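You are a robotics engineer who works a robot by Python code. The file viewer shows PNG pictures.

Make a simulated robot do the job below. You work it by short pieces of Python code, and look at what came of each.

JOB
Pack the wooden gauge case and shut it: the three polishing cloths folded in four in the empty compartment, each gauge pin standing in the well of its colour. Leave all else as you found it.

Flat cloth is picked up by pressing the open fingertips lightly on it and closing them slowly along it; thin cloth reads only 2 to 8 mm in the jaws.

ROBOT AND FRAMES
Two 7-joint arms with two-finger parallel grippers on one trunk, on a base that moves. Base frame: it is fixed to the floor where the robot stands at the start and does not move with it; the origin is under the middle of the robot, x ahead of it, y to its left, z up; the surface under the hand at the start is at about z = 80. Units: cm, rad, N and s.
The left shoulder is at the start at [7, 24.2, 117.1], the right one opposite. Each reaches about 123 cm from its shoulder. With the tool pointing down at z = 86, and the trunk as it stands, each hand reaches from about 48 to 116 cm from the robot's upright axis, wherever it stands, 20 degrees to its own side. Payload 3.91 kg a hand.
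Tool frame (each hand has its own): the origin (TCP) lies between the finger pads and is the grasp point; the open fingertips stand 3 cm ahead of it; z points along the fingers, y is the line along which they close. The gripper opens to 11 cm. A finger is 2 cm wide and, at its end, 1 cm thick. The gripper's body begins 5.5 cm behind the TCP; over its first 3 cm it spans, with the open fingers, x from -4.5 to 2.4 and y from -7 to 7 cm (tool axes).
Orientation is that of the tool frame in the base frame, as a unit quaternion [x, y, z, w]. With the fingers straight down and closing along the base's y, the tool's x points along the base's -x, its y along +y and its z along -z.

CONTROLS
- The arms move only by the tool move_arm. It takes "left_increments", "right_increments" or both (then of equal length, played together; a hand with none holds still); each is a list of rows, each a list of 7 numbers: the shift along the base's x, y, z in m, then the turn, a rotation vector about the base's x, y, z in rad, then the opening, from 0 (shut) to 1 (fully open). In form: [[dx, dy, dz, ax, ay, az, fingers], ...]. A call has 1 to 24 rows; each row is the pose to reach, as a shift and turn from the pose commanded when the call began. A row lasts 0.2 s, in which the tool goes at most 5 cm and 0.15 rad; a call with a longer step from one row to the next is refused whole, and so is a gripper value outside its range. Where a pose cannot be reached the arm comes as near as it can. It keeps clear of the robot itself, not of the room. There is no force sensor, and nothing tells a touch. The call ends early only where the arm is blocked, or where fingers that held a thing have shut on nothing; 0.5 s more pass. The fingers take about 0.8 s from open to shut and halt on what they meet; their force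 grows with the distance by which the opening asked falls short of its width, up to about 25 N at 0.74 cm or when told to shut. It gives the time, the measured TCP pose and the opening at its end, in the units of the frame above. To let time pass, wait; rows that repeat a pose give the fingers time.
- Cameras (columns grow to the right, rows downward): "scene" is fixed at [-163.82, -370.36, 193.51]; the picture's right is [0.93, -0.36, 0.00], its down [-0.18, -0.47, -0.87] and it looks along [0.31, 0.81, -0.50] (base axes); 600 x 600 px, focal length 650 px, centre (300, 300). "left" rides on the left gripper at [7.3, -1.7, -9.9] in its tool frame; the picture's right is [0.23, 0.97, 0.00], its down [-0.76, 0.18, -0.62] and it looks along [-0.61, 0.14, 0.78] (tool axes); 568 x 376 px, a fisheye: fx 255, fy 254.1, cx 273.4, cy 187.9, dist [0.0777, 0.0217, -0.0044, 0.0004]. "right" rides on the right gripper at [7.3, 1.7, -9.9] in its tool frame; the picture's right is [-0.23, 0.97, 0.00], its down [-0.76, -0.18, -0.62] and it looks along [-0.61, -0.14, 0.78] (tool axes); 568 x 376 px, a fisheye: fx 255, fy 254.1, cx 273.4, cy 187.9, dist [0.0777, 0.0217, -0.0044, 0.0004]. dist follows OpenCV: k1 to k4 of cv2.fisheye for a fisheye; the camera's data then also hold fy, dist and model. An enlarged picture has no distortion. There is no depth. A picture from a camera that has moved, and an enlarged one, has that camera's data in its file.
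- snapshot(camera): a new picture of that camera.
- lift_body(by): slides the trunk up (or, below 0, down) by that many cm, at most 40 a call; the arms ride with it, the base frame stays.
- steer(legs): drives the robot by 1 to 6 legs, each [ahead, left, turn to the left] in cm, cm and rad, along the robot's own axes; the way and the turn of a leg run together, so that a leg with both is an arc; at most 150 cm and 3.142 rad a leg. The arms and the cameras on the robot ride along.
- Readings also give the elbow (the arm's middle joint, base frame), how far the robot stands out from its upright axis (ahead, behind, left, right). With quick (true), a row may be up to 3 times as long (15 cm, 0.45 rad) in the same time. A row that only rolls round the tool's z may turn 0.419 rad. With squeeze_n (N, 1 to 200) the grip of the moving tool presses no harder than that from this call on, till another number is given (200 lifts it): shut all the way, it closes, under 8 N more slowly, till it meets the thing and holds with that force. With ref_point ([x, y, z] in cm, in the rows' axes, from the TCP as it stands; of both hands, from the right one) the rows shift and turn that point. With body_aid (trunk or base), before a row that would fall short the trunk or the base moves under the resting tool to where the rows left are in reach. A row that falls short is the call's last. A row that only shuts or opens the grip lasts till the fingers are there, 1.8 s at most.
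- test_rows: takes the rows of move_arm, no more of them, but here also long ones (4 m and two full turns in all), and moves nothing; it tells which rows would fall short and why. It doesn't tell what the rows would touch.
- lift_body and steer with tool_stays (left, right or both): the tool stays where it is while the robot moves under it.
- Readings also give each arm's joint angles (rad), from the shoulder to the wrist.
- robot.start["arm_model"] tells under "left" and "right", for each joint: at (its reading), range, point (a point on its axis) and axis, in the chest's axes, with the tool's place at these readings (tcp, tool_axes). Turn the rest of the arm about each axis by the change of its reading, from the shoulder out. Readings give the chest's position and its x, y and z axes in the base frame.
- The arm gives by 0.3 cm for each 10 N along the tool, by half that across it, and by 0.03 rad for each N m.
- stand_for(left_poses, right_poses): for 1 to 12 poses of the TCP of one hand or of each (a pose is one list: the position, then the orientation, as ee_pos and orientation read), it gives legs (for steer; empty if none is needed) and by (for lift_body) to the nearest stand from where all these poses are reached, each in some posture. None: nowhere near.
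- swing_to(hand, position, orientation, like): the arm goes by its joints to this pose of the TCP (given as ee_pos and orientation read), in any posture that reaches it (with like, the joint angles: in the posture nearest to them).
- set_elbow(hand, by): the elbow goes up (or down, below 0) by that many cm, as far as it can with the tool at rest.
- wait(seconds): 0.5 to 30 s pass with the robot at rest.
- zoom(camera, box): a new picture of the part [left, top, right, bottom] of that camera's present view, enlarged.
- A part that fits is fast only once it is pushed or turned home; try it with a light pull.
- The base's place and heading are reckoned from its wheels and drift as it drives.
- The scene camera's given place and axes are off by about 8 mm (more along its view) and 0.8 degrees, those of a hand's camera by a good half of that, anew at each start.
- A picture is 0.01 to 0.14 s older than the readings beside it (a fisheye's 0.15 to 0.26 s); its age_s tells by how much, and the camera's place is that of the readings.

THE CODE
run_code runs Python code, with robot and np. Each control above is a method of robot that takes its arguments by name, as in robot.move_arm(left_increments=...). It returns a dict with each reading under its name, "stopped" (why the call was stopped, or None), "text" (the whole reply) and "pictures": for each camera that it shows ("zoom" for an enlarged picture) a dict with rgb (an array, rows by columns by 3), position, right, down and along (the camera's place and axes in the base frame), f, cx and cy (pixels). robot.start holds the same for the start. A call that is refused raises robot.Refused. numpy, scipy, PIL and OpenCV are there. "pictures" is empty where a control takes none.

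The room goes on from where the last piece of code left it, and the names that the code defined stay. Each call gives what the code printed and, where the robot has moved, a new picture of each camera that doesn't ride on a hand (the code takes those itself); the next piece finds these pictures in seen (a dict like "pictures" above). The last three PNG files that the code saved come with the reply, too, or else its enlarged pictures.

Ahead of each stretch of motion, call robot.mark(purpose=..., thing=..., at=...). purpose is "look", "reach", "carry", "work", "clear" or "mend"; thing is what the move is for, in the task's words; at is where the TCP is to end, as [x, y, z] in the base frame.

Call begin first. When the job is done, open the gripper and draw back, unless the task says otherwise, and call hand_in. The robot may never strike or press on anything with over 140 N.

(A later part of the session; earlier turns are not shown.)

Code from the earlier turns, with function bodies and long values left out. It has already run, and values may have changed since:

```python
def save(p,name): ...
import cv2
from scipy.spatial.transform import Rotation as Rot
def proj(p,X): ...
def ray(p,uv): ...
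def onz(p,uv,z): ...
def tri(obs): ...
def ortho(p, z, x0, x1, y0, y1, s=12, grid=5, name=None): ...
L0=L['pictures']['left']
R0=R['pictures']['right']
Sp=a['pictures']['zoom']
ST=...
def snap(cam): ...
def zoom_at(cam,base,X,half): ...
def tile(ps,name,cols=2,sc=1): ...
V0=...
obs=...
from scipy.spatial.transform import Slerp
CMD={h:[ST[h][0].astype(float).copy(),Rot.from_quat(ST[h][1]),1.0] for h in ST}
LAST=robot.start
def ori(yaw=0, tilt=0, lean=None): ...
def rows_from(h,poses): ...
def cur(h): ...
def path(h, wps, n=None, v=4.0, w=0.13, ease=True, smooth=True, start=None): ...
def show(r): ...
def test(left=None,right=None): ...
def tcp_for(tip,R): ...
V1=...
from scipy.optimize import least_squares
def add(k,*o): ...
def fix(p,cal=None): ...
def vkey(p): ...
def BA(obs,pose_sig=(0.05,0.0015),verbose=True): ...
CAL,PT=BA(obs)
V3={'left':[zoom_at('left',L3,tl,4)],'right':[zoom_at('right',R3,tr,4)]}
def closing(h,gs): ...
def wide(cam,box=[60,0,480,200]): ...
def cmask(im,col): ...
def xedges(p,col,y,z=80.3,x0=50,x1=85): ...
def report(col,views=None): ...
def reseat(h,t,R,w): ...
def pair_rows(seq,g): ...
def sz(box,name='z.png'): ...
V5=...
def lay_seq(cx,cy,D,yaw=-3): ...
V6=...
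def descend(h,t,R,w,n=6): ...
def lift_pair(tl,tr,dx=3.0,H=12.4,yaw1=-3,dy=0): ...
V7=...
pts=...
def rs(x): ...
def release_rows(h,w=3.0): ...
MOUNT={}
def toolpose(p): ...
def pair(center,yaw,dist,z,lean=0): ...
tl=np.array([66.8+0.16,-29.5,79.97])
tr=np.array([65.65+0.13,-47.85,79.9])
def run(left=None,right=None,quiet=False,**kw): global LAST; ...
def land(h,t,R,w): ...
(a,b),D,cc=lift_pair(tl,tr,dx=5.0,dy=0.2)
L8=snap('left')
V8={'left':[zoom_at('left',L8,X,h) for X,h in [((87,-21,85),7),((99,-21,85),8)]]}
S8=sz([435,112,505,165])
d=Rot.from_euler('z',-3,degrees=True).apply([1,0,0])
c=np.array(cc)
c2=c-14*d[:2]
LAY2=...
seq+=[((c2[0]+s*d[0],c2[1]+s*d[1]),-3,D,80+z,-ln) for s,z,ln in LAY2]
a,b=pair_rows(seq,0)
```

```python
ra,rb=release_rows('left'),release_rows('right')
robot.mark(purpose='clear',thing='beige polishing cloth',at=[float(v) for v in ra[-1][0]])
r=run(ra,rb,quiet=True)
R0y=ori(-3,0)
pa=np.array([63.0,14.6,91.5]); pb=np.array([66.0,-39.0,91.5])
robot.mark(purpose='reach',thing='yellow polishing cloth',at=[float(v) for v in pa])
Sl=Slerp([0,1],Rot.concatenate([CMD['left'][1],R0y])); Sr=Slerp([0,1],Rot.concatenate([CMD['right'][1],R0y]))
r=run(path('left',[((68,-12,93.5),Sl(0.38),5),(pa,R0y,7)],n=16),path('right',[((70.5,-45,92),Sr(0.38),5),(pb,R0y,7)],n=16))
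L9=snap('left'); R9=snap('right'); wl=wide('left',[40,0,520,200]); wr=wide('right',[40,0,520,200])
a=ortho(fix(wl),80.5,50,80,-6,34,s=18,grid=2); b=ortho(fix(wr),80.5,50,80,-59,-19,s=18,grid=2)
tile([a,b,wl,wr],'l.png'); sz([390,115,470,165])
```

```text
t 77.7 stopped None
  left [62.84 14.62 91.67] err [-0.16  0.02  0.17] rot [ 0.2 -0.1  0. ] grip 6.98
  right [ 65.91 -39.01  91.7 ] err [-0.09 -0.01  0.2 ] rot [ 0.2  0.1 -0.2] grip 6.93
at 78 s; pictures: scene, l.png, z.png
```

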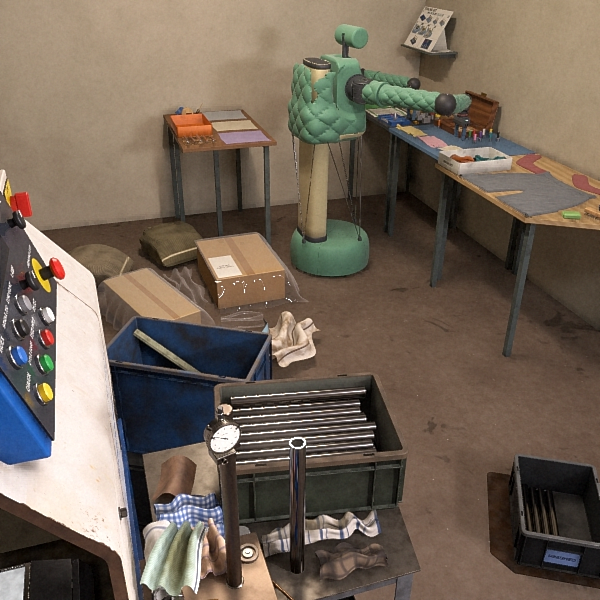

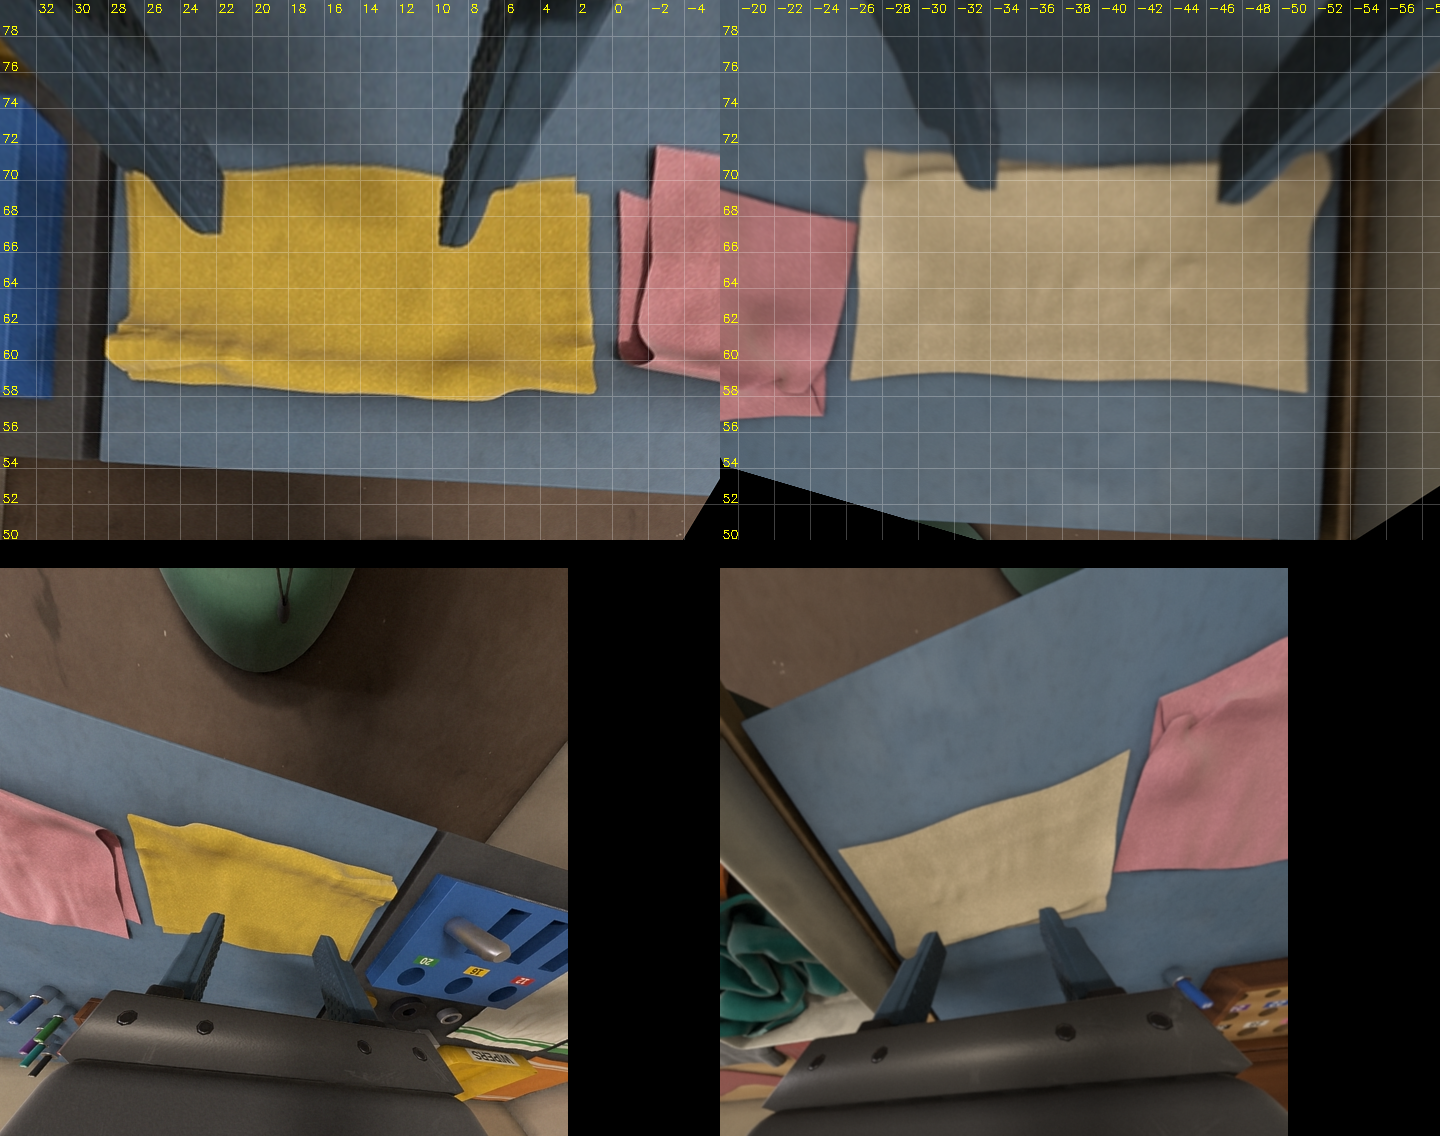

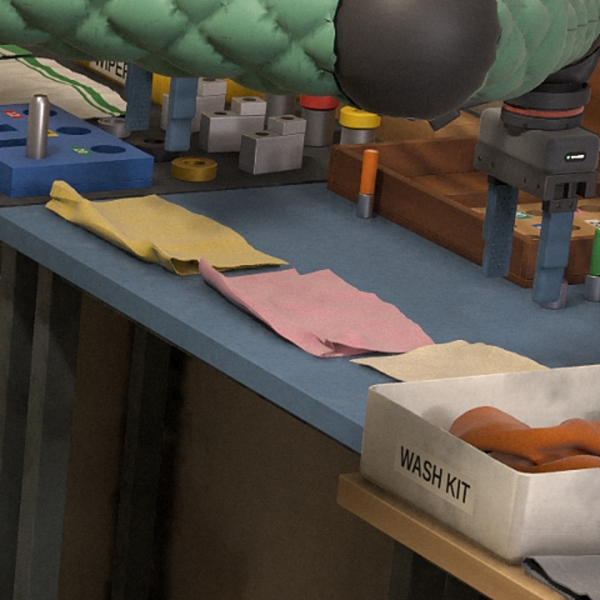

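```python
from scipy.ndimage import map_coordinates, gaussian_filter1d
def gray(p):
    if 'g' not in p: p['g']=np.asarray(p['rgb']).astype(float)
    return p['g']
def fit_circle(p,X0,r0,band=0.3,cal=None,its=2,sign=1):
    q=fix(p,cal); im=np.log(gray(p).mean(2)+5); H,W=im.shape
    c=np.array(X0,float); r=r0
    for it in range(its):
        an=np.linspace(0,2*np.pi,90,endpoint=False); rr=np.linspace(r-band,r+band,61)
        P=c+np.stack([np.cos(an)[:,None]*rr,np.sin(an)[:,None]*rr,0*an[:,None]*rr],-1)
        uv=proj(q,P); ok=((uv[...,0]>1)&(uv[...,0]<W-2)&(uv[...,1]>1)&(uv[...,1]<H-2)).all(1)
        if ok.sum()<40: return None
        v=map_coordinates(im,[uv[...,1]-0.5*0,uv[...,0]-0.5*0],order=1,mode='nearest')
        g=gaussian_filter1d(v,1.5,axis=1,order=1)*sign
        g[:,:2]=0;g[:,-2:]=0
        k=g.argmax(1); st=g.max(1); ok&=st>0.004
        if ok.sum()<30: return None
        E=P[np.arange(90),k][ok][:,:2]
        s=least_squares(lambda x:np.linalg.norm(E-x[:2],axis=1)-x[2],[c[0],c[1],r],loss='cauchy',f_scale=0.02)
        c[:2]=s.x[:2]; r=s.x[2]; band=0.15
    return c,r,int((np.abs(s.fun)<0.03).sum())
WD={'w12':1.2,'w14':1.4,'w16':1.6,'w18':1.8,'w20':2.0,'w22':2.2,'w24':2.4,'w26':2.6,'w28':2.8,'w30':3.0}
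PT['w26']=np.array([100.8,1.9,83.0]); PT['w28']=np.array([100.55,-3.3,83.0])
WV=[V0['left'][0],V0['right'][0],V1['right'][2],V5['right'][0],V6['left'][0],V7['left'][0],V7['left'][1],V7['right'][1]]
def well_obs(views,minin=50,verbose=True):
    out={}
    for i,p in enumerate(views):
        s=''
        for k,d in WD.items():
            f=fit_circle(p,PT[k],d/2+0.06,its=3)
            if f and f[2]>=minin and abs(f[1]-d/2-0.06)<0.12:
                out.setdefault(k,[]).append((p,tuple(proj(fix(p),f[0])))); s+=' %s:%.2f(%d)'%(k,2*f[1]-d,f[2])
        if verbose: print(i,p['cam'],s)
    return out
wo=well_obs(WV)
for k in wo: obs[k]=wo[k]
add('top_orange',(V5['left'][0],(244,103)))
add('top_red',(V8['left'][0],(109,447)),(V8['left'][1],(1044-568,543)),(V7['right'][1],(948-568,834-568)))
add('top_purple',(V8['left'][0],(25,262)),(V8['left'][1],(949-568,331)),(V7['right'][0],(528,827-568)))
add('top_pink',(V8['left'][0],(275,161)),(V0['right'][1],(695-568,208)),(V7['right'][0],(246,1030-568)),(V6['right'][0],(1053-568,517)))
add('top_blue',(V7['right'][0],(170,778-568)),(V6['right'][0],(1070-568,242)))
add('top_green',(V7['right'][0],(369,678-568)))
add('top_teal',(V8['left'][1],(614-568,168)))
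add('top_white',(V8['left'][1],(726-568,494)),(V0['left'][1],(1024-568,489)))
c2,PT2=BA(obs); CAL.update(c2); PT.update(PT2)
```

```text
0 left  w14:0.10(90) w16:0.09(90) w18:0.10(90) w22:0.09(88) w24:0.09(90) w30:0.08(86)
1 right  w12:0.07(87) w14:0.07(87) w16:0.07(84) w18:0.06(90) w20:0.06(86) w22:0.06(88) w24:0.05(88) w26:0.05(80) w28:0.06(83) w30:0.06(87)
2 right  w12:0.07(89) w14:0.06(90) w16:0.06(90) w18:0.06(61) w20:0.09(90) w22:0.07(90) w24:0.06(90) w30:0.06(73)
3 right  w12:0.04(83) w14:0.03(85) w16:0.03(90) w18:0.03(85) w20:0.05(85) w22:0.04(89) w24:0.04(89) w26:0.06(88) w28:0.06(89) w30:0.05(87)
4 left  w12:0.10(73) w14:0.11(90) w16:0.11(90) w20:0.10(90)
5 left  w12:0.10(89) w14:0.10(90) w16:0.10(90) w18:0.11(90) w20:0.09(89) w22:0.10(89) w24:0.11(90) w26:0.10(88) w28:0.10(90) w30:0.11(90)
6 left  w16:0.10(69) w18:0.11(90) w24:0.11(90) w28:0.10(66) w30:0.11(73)
7 right  w18:0.07(89) w24:0.07(65)
  big pFL right 194 [-1.1 -2.7]
  big top_pink right 957 [1.4 1.7]
rms 0.3325393775491813
left [ 0.06 -0.19 -0.41] [-0.27 -0.06 -0.02] sd [0.08 0.14 0.21] [0.12 0.13 0.12]
right [ 0.09 -0.01  0.51] [-0.17  0.02  0.03] sd [0.08 0.14 0.21] [0.1  0.13 0.1 ]
top_blue [ 84.3  -17.42  86.51] [0.06 0.05 0.25]
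top_green [ 89.03 -16.71  86.5 ] [0.06 0.06 0.25]
top_red [ 93.16 -15.36  86.52] [0.06 0.06 0.25]
top_teal [ 99.5  -24.44  86.55] [0.08 0.06 0.26]
w18 [89.93 -8.76 82.9 ] [0.06 0.05 0.25]
w16 [90.15 -4.77 82.89] [0.06 0.06 0.25]
w14 [90.36 -0.77 82.89] [0.06 0.06 0.25]
w24 [94.77 -8.22 82.9 ] [0.06 0.06 0.25]
w22 [95.05 -3.03 82.9 ] [0.07 0.06 0.25]
w30 [100.37  -8.52  82.91] [0.07 0.06 0.25]
yFR [80.74  0.94 80.91] [0.07 0.06 0.25]
pFL [80.94 -1.45 81.03] [0.07 0.06 0.25]
pFR [ 78.57 -26.18  80.71] [0.13 0.17 0.32]
bFL [ 79.07 -27.94  80.61] [0.13 0.18 0.32]
yFL [81.83 25.89 80.7 ] [0.4  0.25 0.8 ]
yNL [56.64 27.23 80.93] [0.16 0.11 0.35]
top_orange [84.93 14.14 86.51] [0.08 0.07 0.25]
yNR [55.49  2.28 80.59] [0.15 0.11 0.33]
pNL [55.8   0.97 80.38] [0.15 0.12 0.34]
w12 [90.57  3.21 82.89] [0.07 0.06 0.25]
w20 [95.32  2.16 82.9 ] [0.07 0.06 0.25]
top_purple [ 93.91 -21.4   86.5 ] [0.07 0.06 0.25]
w26 [100.91   1.86  82.91] [0.09 0.07 0.26]
w28 [100.64  -3.33  82.92] [0.08 0.06 0.25]
top_pink [ 87.15 -25.26  86.5 ] [0.07 0.06 0.25]
top_white [100.2  -15.99  86.54] [0.08 0.06 0.25]
at 78 s; pictures: none, as the robot has not moved
```

```python
def tipzooms(h,base,w,half=1.6):
    P,R=toolpose(base); out=[]
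    for sg in(-1,1):
        out.append(zoom_at(h,base,P+R.apply([0.3,sg*(w/2+0.2),2.7]),half))
    return out
TZ={'left':tipzooms('left',L9,6.98),'right':tipzooms('right',R9,6.93)}
ims=[]
for h,w in(('left',6.98),('right',6.93)):
    for p,sg in zip(TZ[h],(-1,1)):
        P,R=toolpose(p); im=np.asarray(p['rgb']).astype('uint8').copy()
        im=(255*(im/255.)**0.7).astype('uint8')
        for x in(-1,1):
            u=proj(fix(p),P+R.apply([x,sg*w/2,3])); cv2.circle(im,(int(u[0]),int(u[1])),3,(255,0,0),1); print(h,sg,x,u.round(1),p['f'])
        ims.append(im)
tile(ims,'l.png')
```

```text
left -1 -1 [327.  466.1] 2118.9
left -1 1 [352.  215.3] 2118.9
left 1 -1 [158.6 423.7] 2118.9
left 1 1 [256.4 203.7] 2118.9
right -1 -1 [364.9 397.2] 2118.9
right -1 1 [258.3 160.5] 2118.9
right 1 -1 [255.4 428.6] 2118.9
right 1 1 [230.3 156.4] 2118.9
at 78 s; pictures: l.png
```

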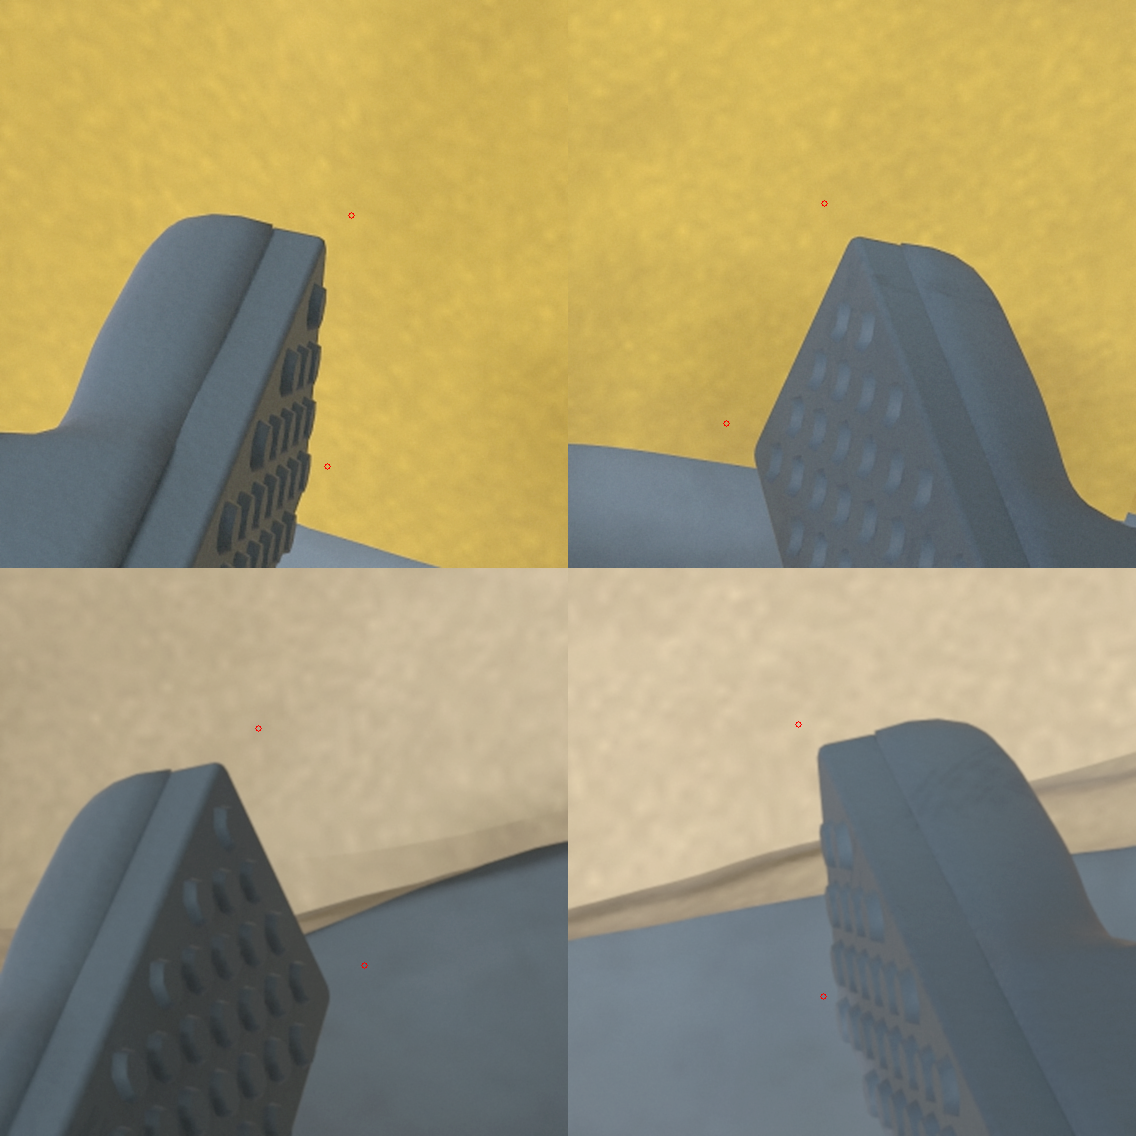

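```python
PAIRS={'left':[(ST['left'][0],ST['left'][1],L0),(np.array(LAST['left_ee_pos']),LAST['left_orientation'],L9)],
       'right':[(ST['right'][0],ST['right'][1],R0),(np.array(LAST['right_ee_pos']),LAST['right_orientation'],R9)]}
def update_mount(verbose=True):
    for h in PAIRS:
        ts=[];Rs=[]
        for P,q,p in PAIRS[h]:
            R=Rot.from_quat(q); A_=np.stack([p['right'],p['down'],p['along']],1)
            ts.append(R.inv().apply(p['position']-P)); Rs.append(R.inv()*Rot.from_matrix(A_))
        MOUNT[h]=(np.mean(ts,0),Rot.concatenate(Rs).mean())
        if verbose: print(h,np.round(ts,3).tolist(),MOUNT[h][1].as_matrix().T.round(4).tolist(),[round(np.degrees((x*MOUNT[h][1].inv()).magnitude()),3) for x in Rs])
update_mount()
TF=[(TZ['left'][0],(327,238),1,-1,6.98),(TZ['left'][1],(285,235),1,1,6.98),(TZ['left'][1],(186,455),-1,1,6.98),
    (TZ['right'][0],(222,193),1,-1,6.93),(TZ['right'][0],(331,427),-1,-1,6.93),(TZ['right'][1],(250,178),1,1,6.93),
    (V3['left'][0],(140,229),1,-1,4.9),(V3['left'][0],(492,303),1,1,4.9),(V3['left'][0],(449,408),-1,1,4.9),
    (V3['right'][0],(65,292),1,-1,4.9),(V3['right'][0],(109,402),-1,-1,4.9),(V3['right'][0],(438,210),1,1,4.9),
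    (V0['left'][2],(292,232),1,-1,11.01),(V0['right'][1],(180,305),1,1,11.01)]
def BA(obs,pose_sig=(0.04,0.0012),verbose=True,showpts=True):
    keys=[k for k in obs if len({vkey(p) for p,uv in obs[k]})>1]
    X0=np.array([tri([(fix(p),uv) for p,uv in obs[k]])[0] for k in keys])
    vk=sorted({vkey(p) for k in keys for p,uv in obs[k]}); nv=len(vk)
    tp=[toolpose(t[0]) for t in TF]
    def unpack(x): return {'left':x[:6],'right':x[6:12]},x[12:15],x[15:15+6*nv].reshape(nv,6),x[15+6*nv:].reshape(-1,3)
    def res(x,det=False):
        cal,g,dv,X=unpack(x); out=[]; cache={}
        for k,Xi in zip(keys,X):
            for p,uv in obs[k]:
                if id(p) not in cache: cache[id(p)]=fix(p,{p['cam']:cal[p['cam']]+dv[vk.index(vkey(p))]})
                e=proj(cache[id(p)],Xi)-np.array(uv); out+=list(e/(0.6 if k[0]=='w' else 1.2))
                if det and np.linalg.norm(e)>2.0: print('  big',k,p['cam'],int(p['f']),e.round(1))
        for (p,uv,sx,sy,w),(P,R) in zip(TF,tp):
            e=proj(fix(p,cal),P+R.apply([sx*g[0],sy*(w/2+g[1]),g[2]]))-np.array(uv); out+=list(e/(p['f']*0.0012))
            if det: print('  tip',p['cam'],w,sx,sy,(e/p['f']*15).round(3))
        out+=[(g[0]-1)/0.1,(g[1]-0.07)/0.1,(g[2]-3)/0.04]
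        for h in cal: out+=list(cal[h][:3]/0.3)+list(cal[h][3:]/0.006)
        out+=list((dv[:,:3]/pose_sig[0]).ravel())+list((dv[:,3:]/pose_sig[1]).ravel())
        return np.array(out)
    x0=np.concatenate([CAL['left'],CAL['right'],[1,0.07,3],np.zeros(6*nv),X0.ravel()])
    s=least_squares(res,x0,loss='soft_l1',f_scale=2,x_scale='jac')
    cal,g,dv,X=unpack(s.x); C=np.linalg.inv(s.jac.T@s.jac); sd=np.sqrt(np.diag(C))
    if verbose:
        res(s.x,True); print('rms',np.sqrt(np.mean(s.fun**2)),'finger',g.round(3))
        for i,h in enumerate(cal): print(h,cal[h][:3].round(2),np.degrees(cal[h][3:]).round(2),'sd',sd[6*i:6*i+3].round(2),np.degrees(sd[6*i+3:6*i+6]).round(2))
        print('view shifts',np.abs(dv[:,:3]).max(0).round(3),np.degrees(np.abs(dv[:,3:]).max(0)).round(3))
        sx=sd[15+6*nv:].reshape(-1,3)
        if showpts:
            for k,Xi,si in zip(keys,X,sx): print(k,Xi.round(2),si.round(2))
    return {h:cal[h].copy() for h in cal},dict(zip(keys,X))
c2,PT2=BA(obs); CAL.update(c2); PT.update(PT2)
```

```text
left [[7.35, -1.77, -9.864], [7.369, -1.746, -9.851]] [[0.2272, 0.9738, 0.0021], [-0.7606, 0.1788, -0.6241], [-0.6082, 0.1402, 0.7813]] [np.float64(0.051), np.float64(0.051)]
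right [[7.37, 1.7, -9.86], [7.384, 1.679, -9.838]] [[-0.2276, 0.9737, 0.0017], [-0.7607, -0.1767, -0.6246], [-0.6079, -0.1434, 0.7809]] [np.float64(0.042), np.float64(0.042)]
  big pFL right 194 [-1.1 -2.7]
  big top_pink right 957 [1.  1.9]
  tip left 6.98 1 -1 [-0.     0.003]
  tip left 6.98 1 1 [0.002 0.013]
  tip left 6.98 -1 1 [-0.001 -0.013]
  tip right 6.93 1 -1 [ 0.006 -0.   ]
  tip right 6.93 -1 -1 [ 0.005 -0.01 ]
  tip right 6.93 1 1 [0.009 0.005]
  tip left 4.9 1 -1 [-0.002  0.004]
  tip left 4.9 1 1 [-0.003 -0.   ]
  tip left 4.9 -1 1 [ 0.002 -0.002]
  tip right 4.9 1 -1 [-0.027 -0.026]
  tip right 4.9 -1 -1 [0.012 0.015]
  tip right 4.9 1 1 [-0.007  0.01 ]
  tip left 11.01 1 -1 [ 0.013 -0.01 ]
  tip right 11.01 1 1 [0.01  0.001]
rms 0.4028544399868605 finger [0.973 0.107 2.983]
left [ 0.03 -0.41 -0.07] [-0.28 -0.06 -0.04] sd [0.02 0.03 0.06] [0.08 0.08 0.06]
right [ 0.17 -0.22  0.82] [-0.19 -0.03  0.06] sd [0.02 0.03 0.06] [0.07 0.08 0.06]
view shifts [0.024 0.022 0.015] [0.04  0.031 0.031]
top_blue [ 84.34 -17.42  86.13] [0.04 0.03 0.08]
top_green [ 89.06 -16.71  86.12] [0.04 0.03 0.08]
top_red [ 93.2  -15.37  86.13] [0.04 0.04 0.08]
top_teal [ 99.54 -24.45  86.17] [0.06 0.04 0.09]
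w18 [89.97 -8.78 82.52] [0.03 0.03 0.07]
w16 [90.19 -4.78 82.5 ] [0.03 0.03 0.07]
w14 [90.41 -0.79 82.5 ] [0.03 0.03 0.08]
w24 [94.81 -8.24 82.51] [0.04 0.03 0.08]
w22 [95.1  -3.04 82.51] [0.04 0.03 0.08]
w30 [100.41  -8.54  82.52] [0.04 0.04 0.08]
yFR [80.79  0.93 80.52] [0.04 0.04 0.09]
pFL [80.98 -1.45 80.63] [0.04 0.04 0.09]
pFR [ 78.61 -26.18  80.34] [0.12 0.16 0.21]
bFL [ 79.11 -27.93  80.24] [0.12 0.17 0.22]
yFL [81.86 25.87 80.29] [0.39 0.24 0.75]
yNL [56.68 27.19 80.56] [0.14 0.1  0.24]
top_orange [84.97 14.12 86.1 ] [0.05 0.04 0.09]
yNR [55.54  2.31 80.26] [0.12 0.07 0.21]
pNL [55.85  0.99 80.04] [0.12 0.08 0.22]
w12 [90.63  3.2  82.49] [0.04 0.03 0.08]
w20 [95.38  2.15 82.5 ] [0.04 0.03 0.08]
top_purple [ 93.95 -21.41  86.11] [0.04 0.04 0.08]
w26 [100.97   1.85  82.51] [0.05 0.04 0.08]
w28 [100.68  -3.35  82.52] [0.05 0.04 0.08]
top_pink [ 87.19 -25.27  86.12] [0.05 0.03 0.09]
top_white [100.24 -16.    86.16] [0.06 0.05 0.09]
at 78 s; pictures: none, as the robot has not moved
```

```python
c=[('FR top outer',[(V7['left'][0],(511,96)),(V0['left'][1],(1024-568,176)),(V7['right'][1],(705-568,796-568))]),
   ('FL top outer',[(V5['left'][1],(993-568,1091-568)),(V0['left'][3],(1019-568,678-568)),(V1['left'][2],(1451-1136,532))]),
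   ('BR top outer',[(V0['left'][0],(141,503)),(V5['right'][0],(475,498))]),
   ('BL top outer',[(V0['left'][3],(934-568,1044-568)),(V5['left'][1],(664-568,1022-568))]),
   ('divider front',[(V0['right'][3],(777-568,682-568)),(V5['left'][1],(921-568,657-568))])]
for k,o_ in c:
    X,e=tri([(fix(p),uv) for p,uv in o_]); print(k,X.round(2),np.round(e,2))
ims=[ortho(fix(p),84.0,83,110,-14,26,s=18,grid=2) for p in (V5['left'][1],V0['right'][3],V0['left'][3],V7['left'][0])]
tile(ims,'l.png')
```

```text
FR top outer [ 84.86 -11.33  84.8 ] [0.44 0.22 0.28]
FL top outer [87.18 24.29 83.94] [0.1  0.07 0.06]
BR top outer [101.67 -10.6   85.95] [0.23 0.23]
BL top outer [106.12  23.42  83.74] [0.09 0.09]
divider front [87.36  6.55 83.8 ] [0.05 0.05]
at 78 s; pictures: l.png
```

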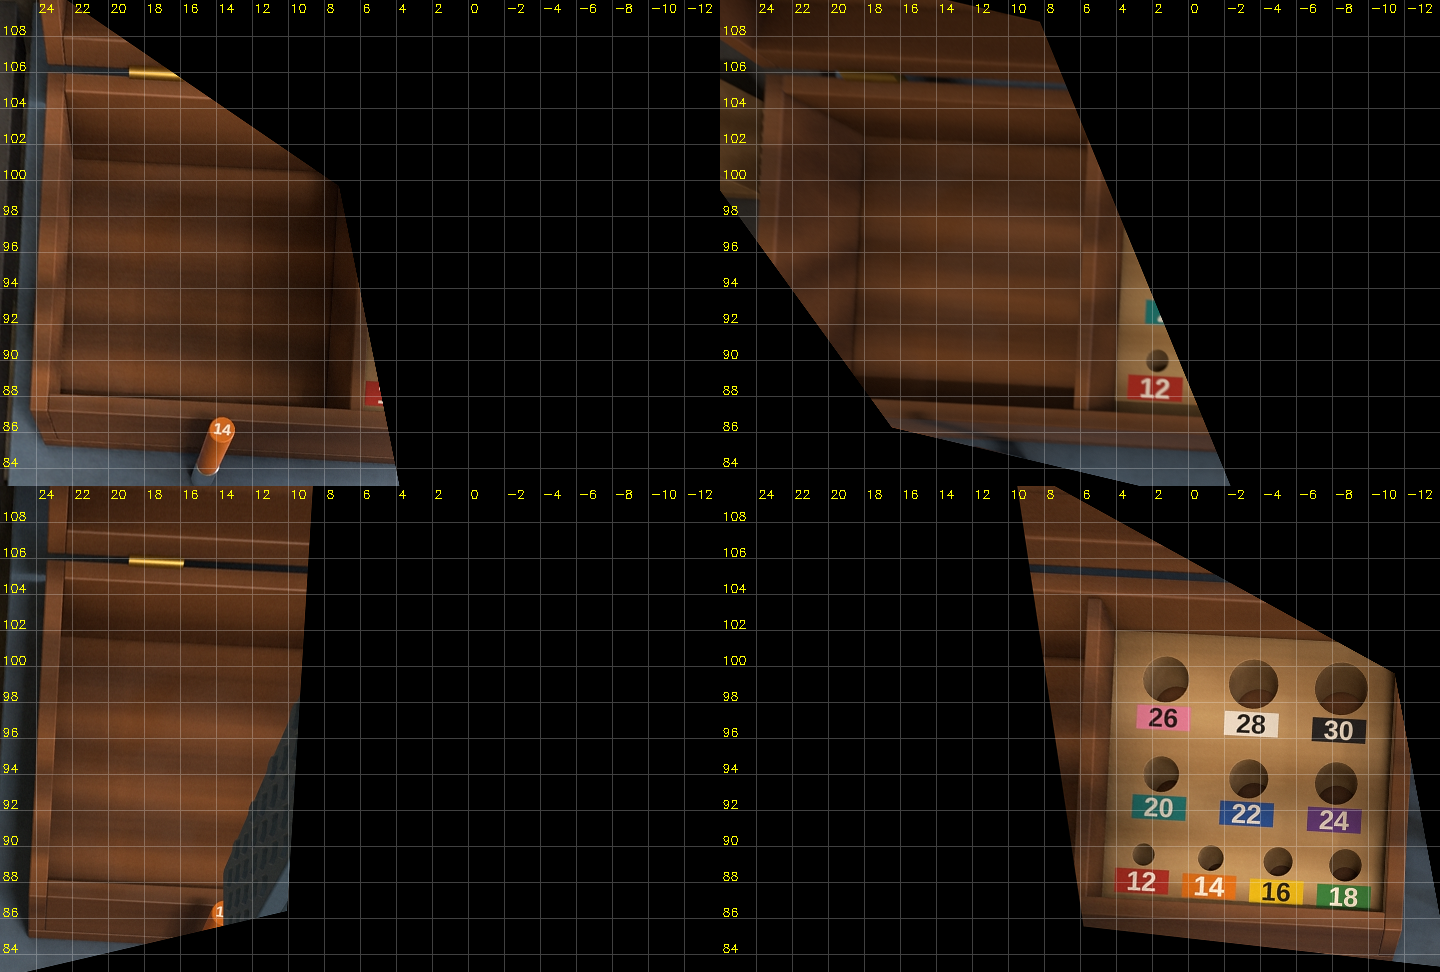

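```python
RY=ori(-2,0)
t2=np.array([63.9+0.15,14.2,79.83])
robot.mark(purpose='reach',thing='yellow polishing cloth',at=[float(v) for v in tcp_for(t2,RY)])
r=run(descend('left',t2,RY,6.0))
def top(h,x0,x1,y0,y1,z=80.4,s=20): return ortho(fix(wide(h,[40,0,520,200])),z,x0,x1,y0,y1,s=s,grid=2)
a=top('left',54,76,-2,30)
robot.mark(purpose='work',thing='yellow polishing cloth',at=[float(v) for v in CMD['left'][0]])
r=run(closing('left',[5.6,5.2,4.8,4.4,4.0]))
b=top('left',54,76,-2,30)
tile([a,b],'l.png'); tile([wide('left')],'r.png'); sz([390,115,440,150])
```

```text
t 79.0 stopped None
  left [63.89 14.22 83.14] err [-0.16  0.02  0.31] rot [0.2 0.1 0.1] grip 5.95
  right [ 65.86 -38.93  91.72] err [-0.14  0.07  0.22] rot [ 0.2  0.2 -0.3] grip 6.93
t 81.5 stopped None
  left [63.92 14.2  83.14] err [-0.13  0.    0.31] rot [0.1 0.1 0.1] grip 3.94
  right [ 65.88 -38.94  91.7 ] err [-0.12  0.06  0.2 ] rot [ 0.2  0.2 -0.3] grip 6.93
at 82 s; pictures: scene, l.png, r.png, z.png
```

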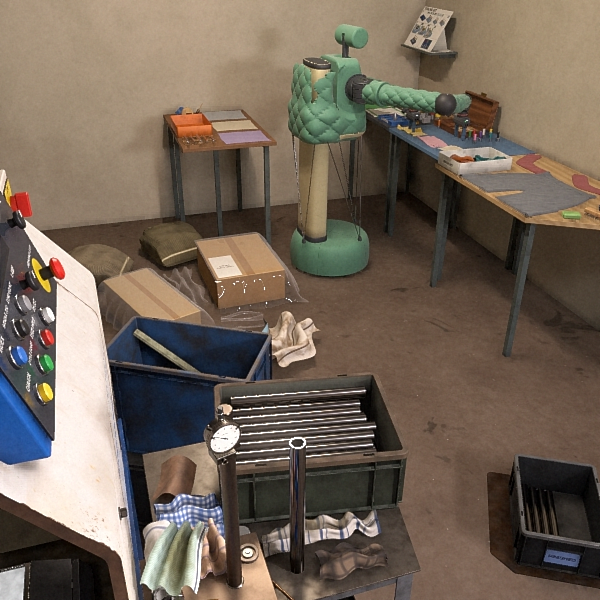

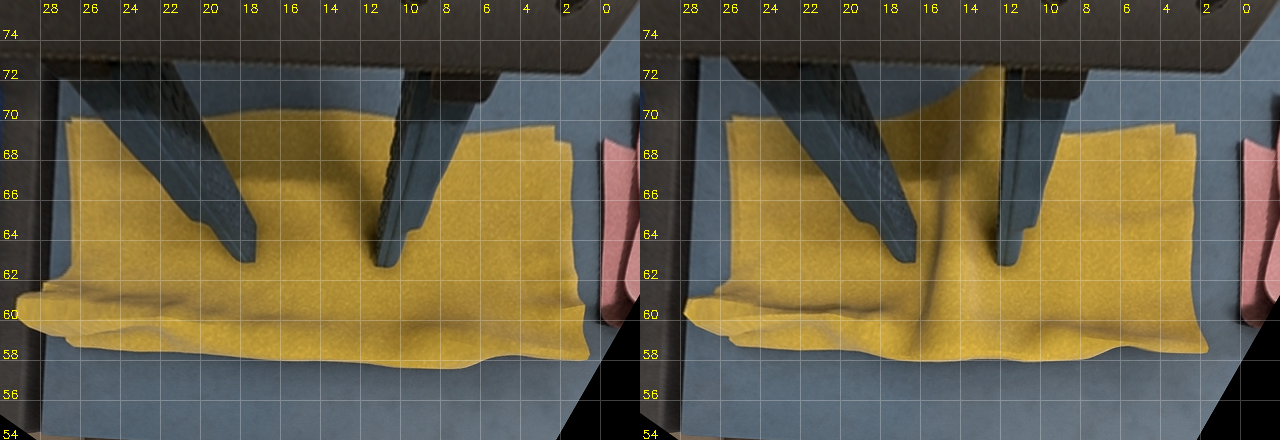

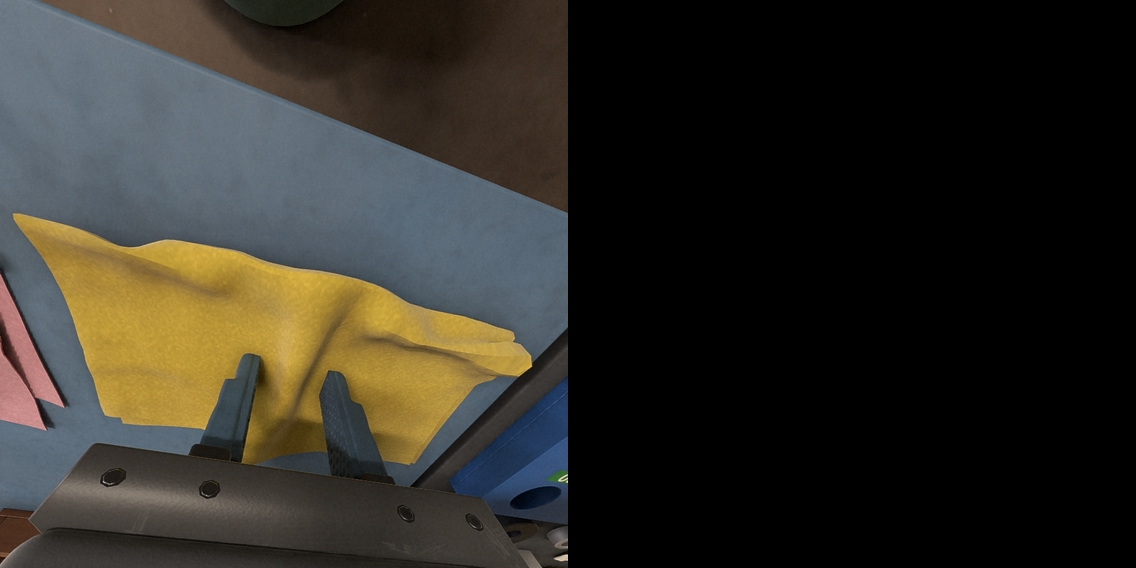

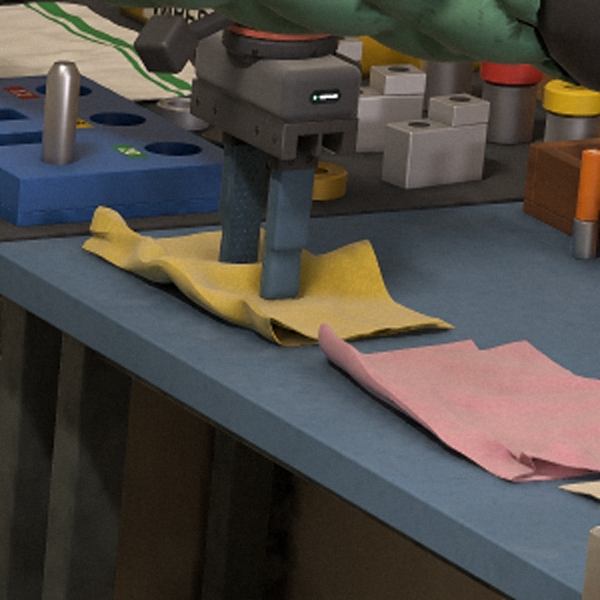

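```python
r=run(closing('left',[3.55,3.1,2.65,2.2,1.75,1.3,0.7,0]))
b=top('left',54,76,-2,30)
tile([b,wide('left')],'l.png'); sz([390,115,440,150])
```

```text
t 84.9 stopped None
  left [63.9  14.23 83.15] err [-0.15  0.03  0.32] rot [ 0.1 -0.3  0.2] grip 0.26
  right [ 65.88 -38.94  91.7 ] err [-0.12  0.06  0.2 ] rot [ 0.2  0.2 -0.3] grip 6.93
at 85 s; pictures: scene, l.png, z.png
```

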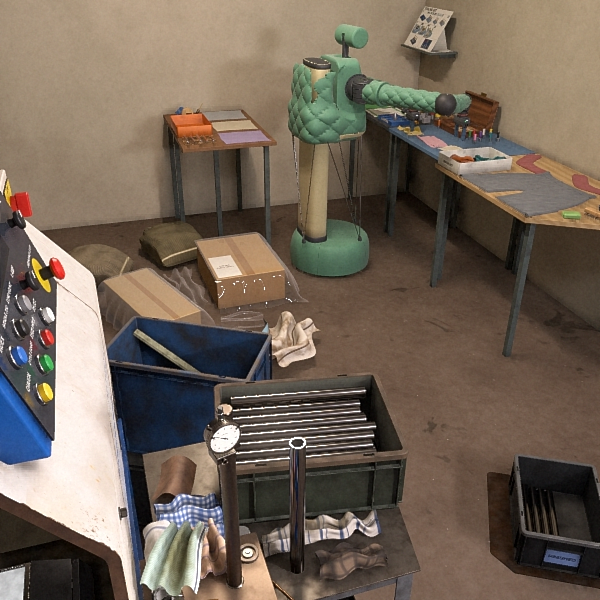

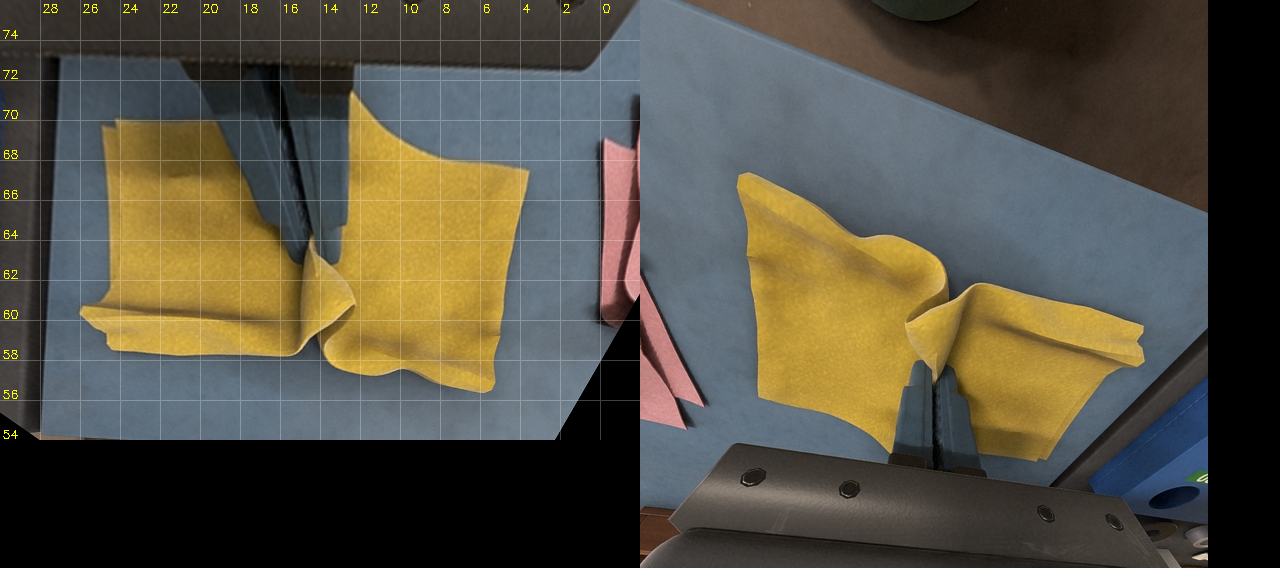

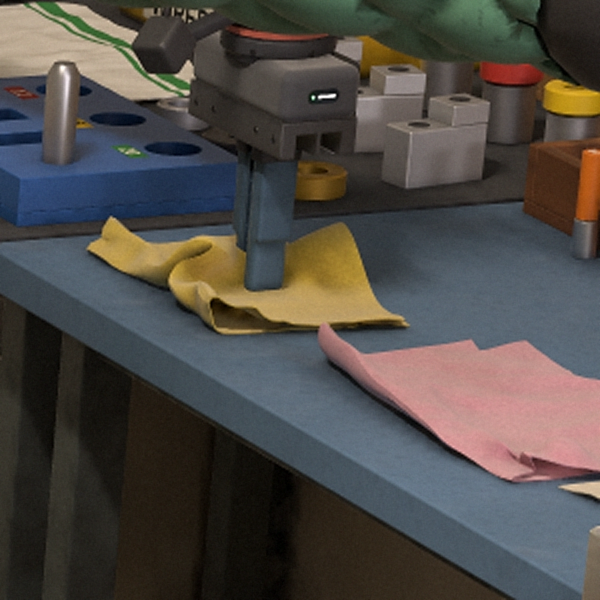

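```python
p0=CMD['left'][0].copy()
rows=[(p0+np.array([dx,0,dz]),RY,0) for dx,dz in [(0,0.6),(0,1.9),(0,3.6),(0.1,5.5),(0.3,7.5),(0.6,9.5),(1.0,11.5),(1.5,13.2),(1.9,14.2)]]
robot.mark(purpose='carry',thing='yellow polishing cloth',at=[float(v) for v in rows[-1][0]])
r=run(rows)
R10=snap('right')
tile([snap('left'),wide('left')],'l.png'); sz([390,100,440,150])
```

```text
t 87.3 stopped None
  left [65.76 14.22 97.2 ] err [-0.19  0.02  0.17] rot [ 0.1 -0.2  0.2] grip 0.26
  right [ 65.86 -38.91  91.69] err [-0.14  0.09  0.19] rot [ 0.2  0.2 -0.3] grip 6.93
at 88 s; pictures: scene, l.png, z.png
```

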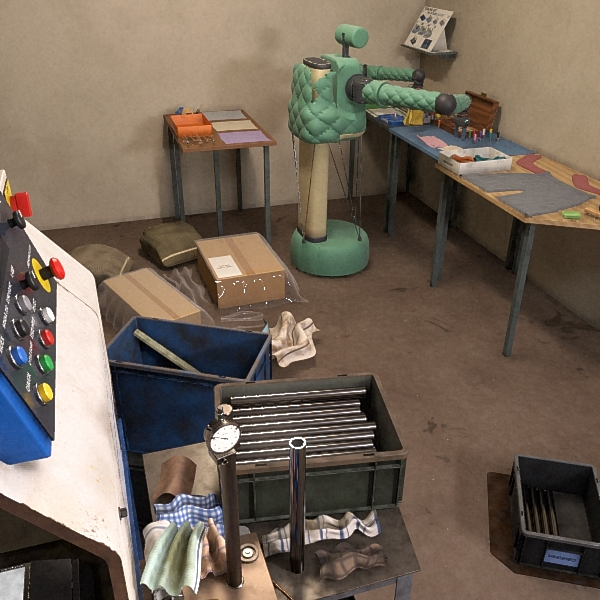

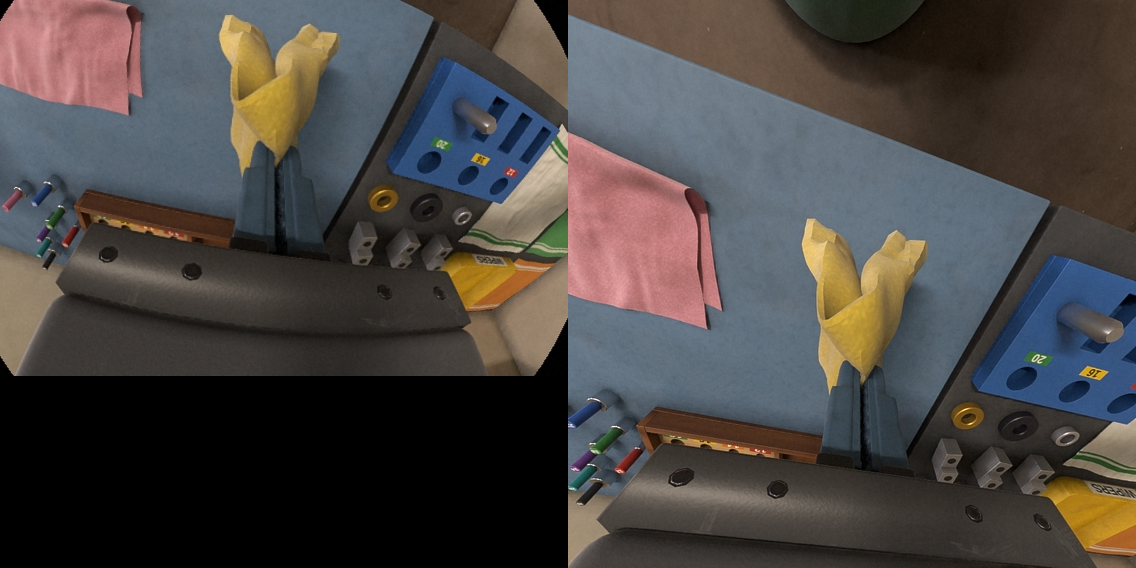

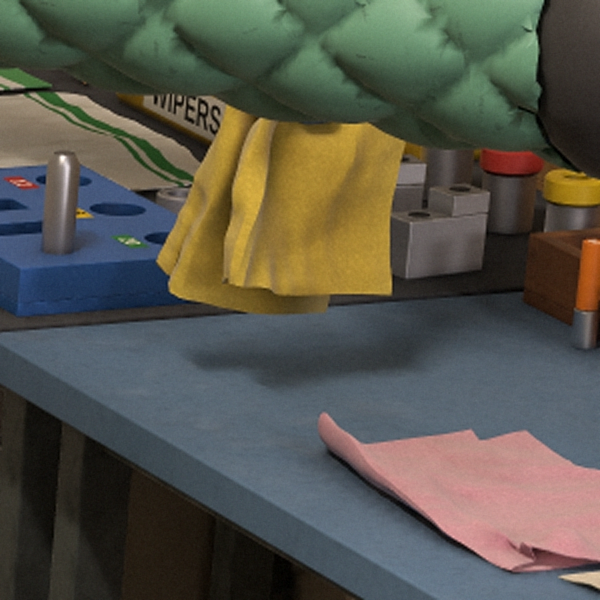

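```python
def rs(x):
    q=fix(Sp,{'scene':np.r_[0,0,0,x]}); return np.concatenate([proj(q,PT[k])-np.array(v) for k,v in pts.items()])
s=least_squares(rs,np.zeros(3)); CAL['scene']=np.r_[0,0,0,s.x]
def szc(box,name='z.png'):
    p=sz(box,name); p['cam']='scene'; return p
Sy=szc([390,100,440,150]); wl=wide('left')
print('right half near',tri([(fix(wl),(241,219)),(fix(Sy),(226,283))]))
print('left half near a',tri([(fix(wl),(329,232)),(fix(Sy),(170,290))]))
print('left half near b',tri([(fix(wl),(359,242)),(fix(Sy),(158,262))]))
def ony(p,uv,y):
    d=ray(p,uv); o=np.asarray(p['position']); return o+d*(y-o[1])/d[1]
for y in (11,13,15): print(y,ony(fix(Sy),(391,294),y).round(1),ony(fix(Sy),(404,140),y).round(1))
for y in (14,16,18): print(y,ony(fix(Sy),(328,308),y).round(1))
a=robot.zoom(camera='right',box=[470,0,568,160])['pictures']['zoom']; save(a,'r.png')
```

```text
right half near (array([58.88229485,  9.60248216, 86.98748533]), [0.21716030996871766, 0.21716030996867963])
left half near a (array([58.63591609, 15.5976935 , 85.20014293]), [0.03457404023405024, 0.03457404023401927])
left half near b (array([58.80931253, 17.66366268, 86.2783132 ]), [0.05051090803828928, 0.05051090803825466])
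11 [70.1 11.  85.1] [69.9 11.  93.6]
13 [71.3 13.  84.6] [71.2 13.  93.1]
15 [72.5 15.  84. ] [72.4 15.  92.6]
14 [67.9 14.  83.8]
16 [69.1 16.  83.2]
18 [70.3 18.  82.7]
at 88 s; pictures: z.png, r.png
```

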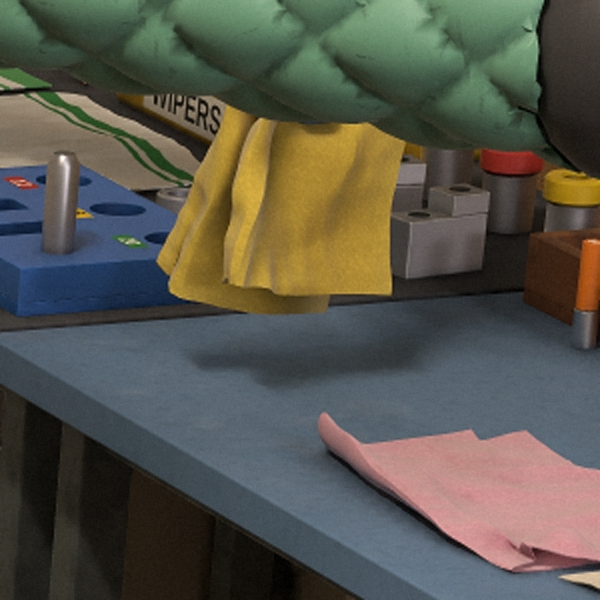

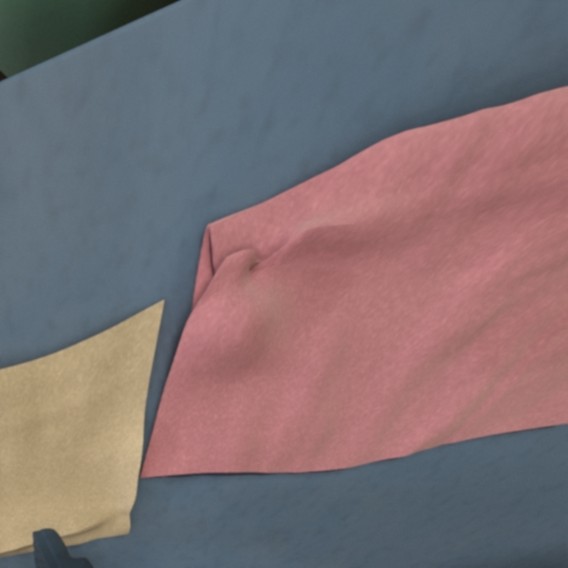

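```python
CY=-3.1
def comp_pose(y,z,lean,dx=0.45,yaw=CY):
    x=96.1+dx+(y-14.45)*0.054
    ax=Rot.from_euler('z',CY,degrees=True).apply([1,0,0])
    R=Rot.from_rotvec(-np.radians(lean)*ax)*ori(yaw,0)   # + lean: body toward +y
    return tcp_for((x,y,z),R),R
sweep=[(-3.3,96.0,0),(-2.0,93.8,0),(0.0,92.0,0),(2.4,90.7,1),(4.9,89.8,4),(7.4,89.0,8),(9.9,88.1,12),(12.2,87.0,16),(14.3,85.7,20),(16.0,84.4,24),(17.3,83.2,27),(18.0,82.4,29),(18.3,82.1,30)]
e0_,Re=comp_pose(-3.6,98.3,0)
carry=path('left',[((72,11.5,101.2),RY,0),((84,4.5,102.3),Re,0),((92.5,-1.5,102.0),Re,0),(e0_,Re,0)],n=12)
rows=carry+[(*comp_pose(*s),0) for s in sweep]
robot.mark(purpose='carry',thing='yellow polishing cloth',at=[float(v) for v in rows[-1][0]])
r=run(rows[:18])
w1=wide('left'); s1=szc([425,90,495,150])
tile([w1,s1],'r.png')
```

```text
t 91.9 stopped None
  left [96.08  7.84 92.11] err [-0.11  0.02  0.14] rot [-0.   0.1 -0.1] grip 0.26
  right [ 65.86 -38.95  91.72] err [-0.14  0.05  0.22] rot [ 0.2  0.2 -0.3] grip 6.93
at 92 s; pictures: scene, z.png, r.png
```

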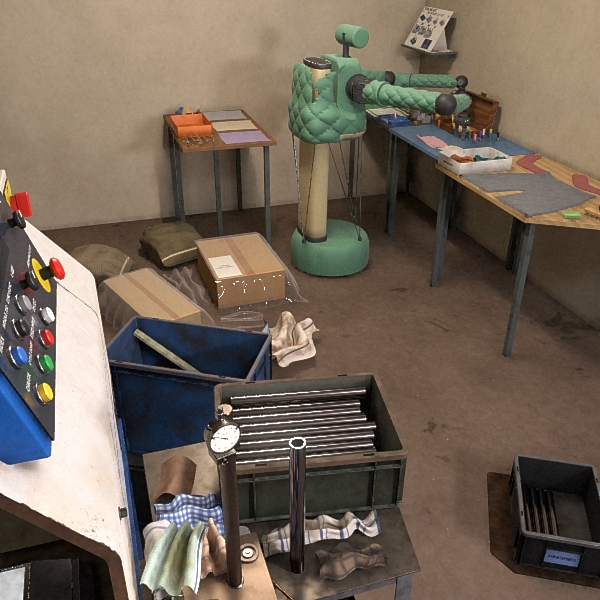

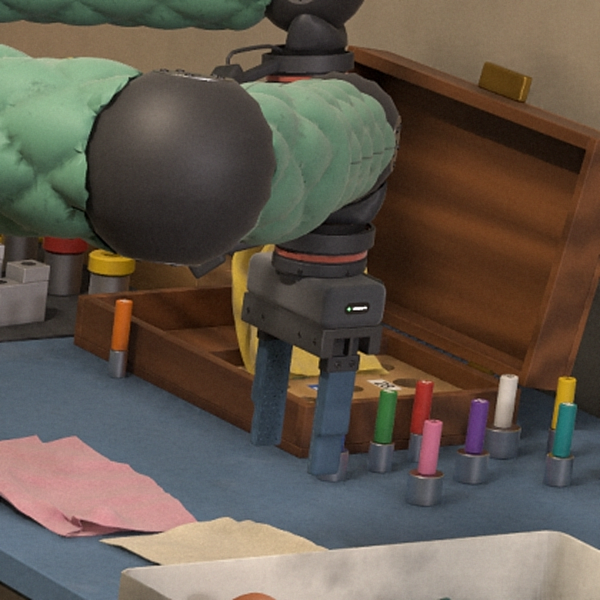

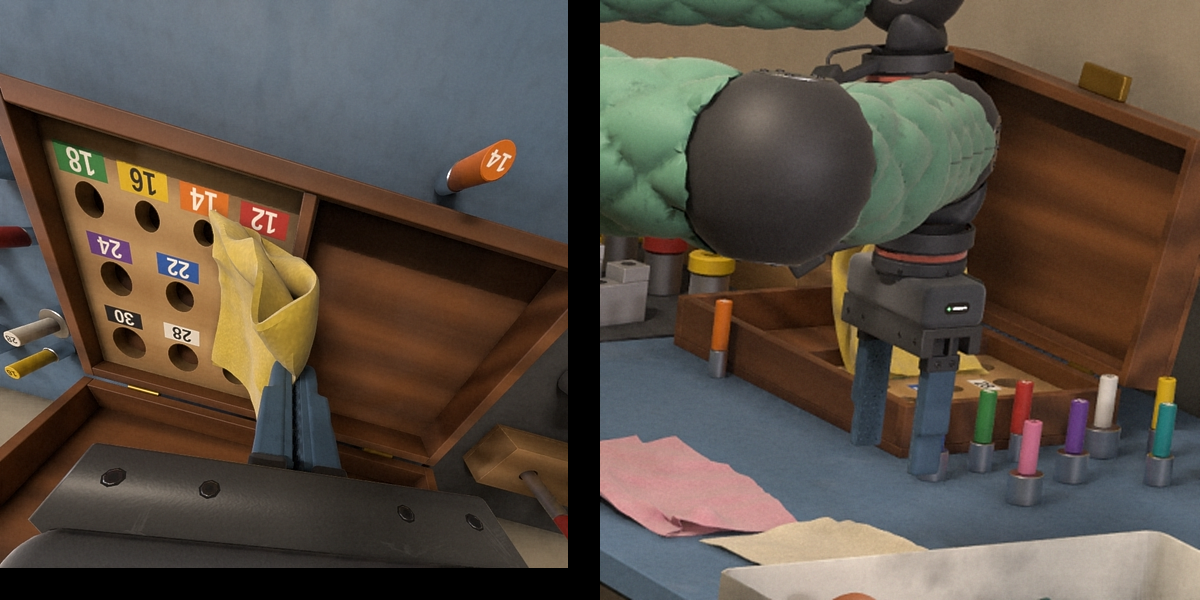

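```python
def pairsave(h):
    p=snap(h); PAIRS[h].append((np.array(LAST[h+'_ee_pos']),LAST[h+'_orientation'],p)); return p
L11=pairsave('left')
WV.append(zoom_at('left',L11,(95,-5,82.5),7))
r=run(rows[18:])
a=ortho(fix(wide('left',[40,0,520,200])),81.5,84,108,0,26,s=22,grid=2)
tile([wide('left'),a],'l.png'); s1=szc([425,90,495,150])
```

```text
t 93.8 stopped None
  left [96.65 19.86 84.86] err [-0.19  0.06  0.16] rot [-0.  -0.  -0.1] grip 0.26
  right [ 65.88 -38.92  91.7 ] err [-0.12  0.08  0.2 ] rot [ 0.2  0.2 -0.3] grip 6.93
at 94 s; pictures: scene, l.png, z.png
```

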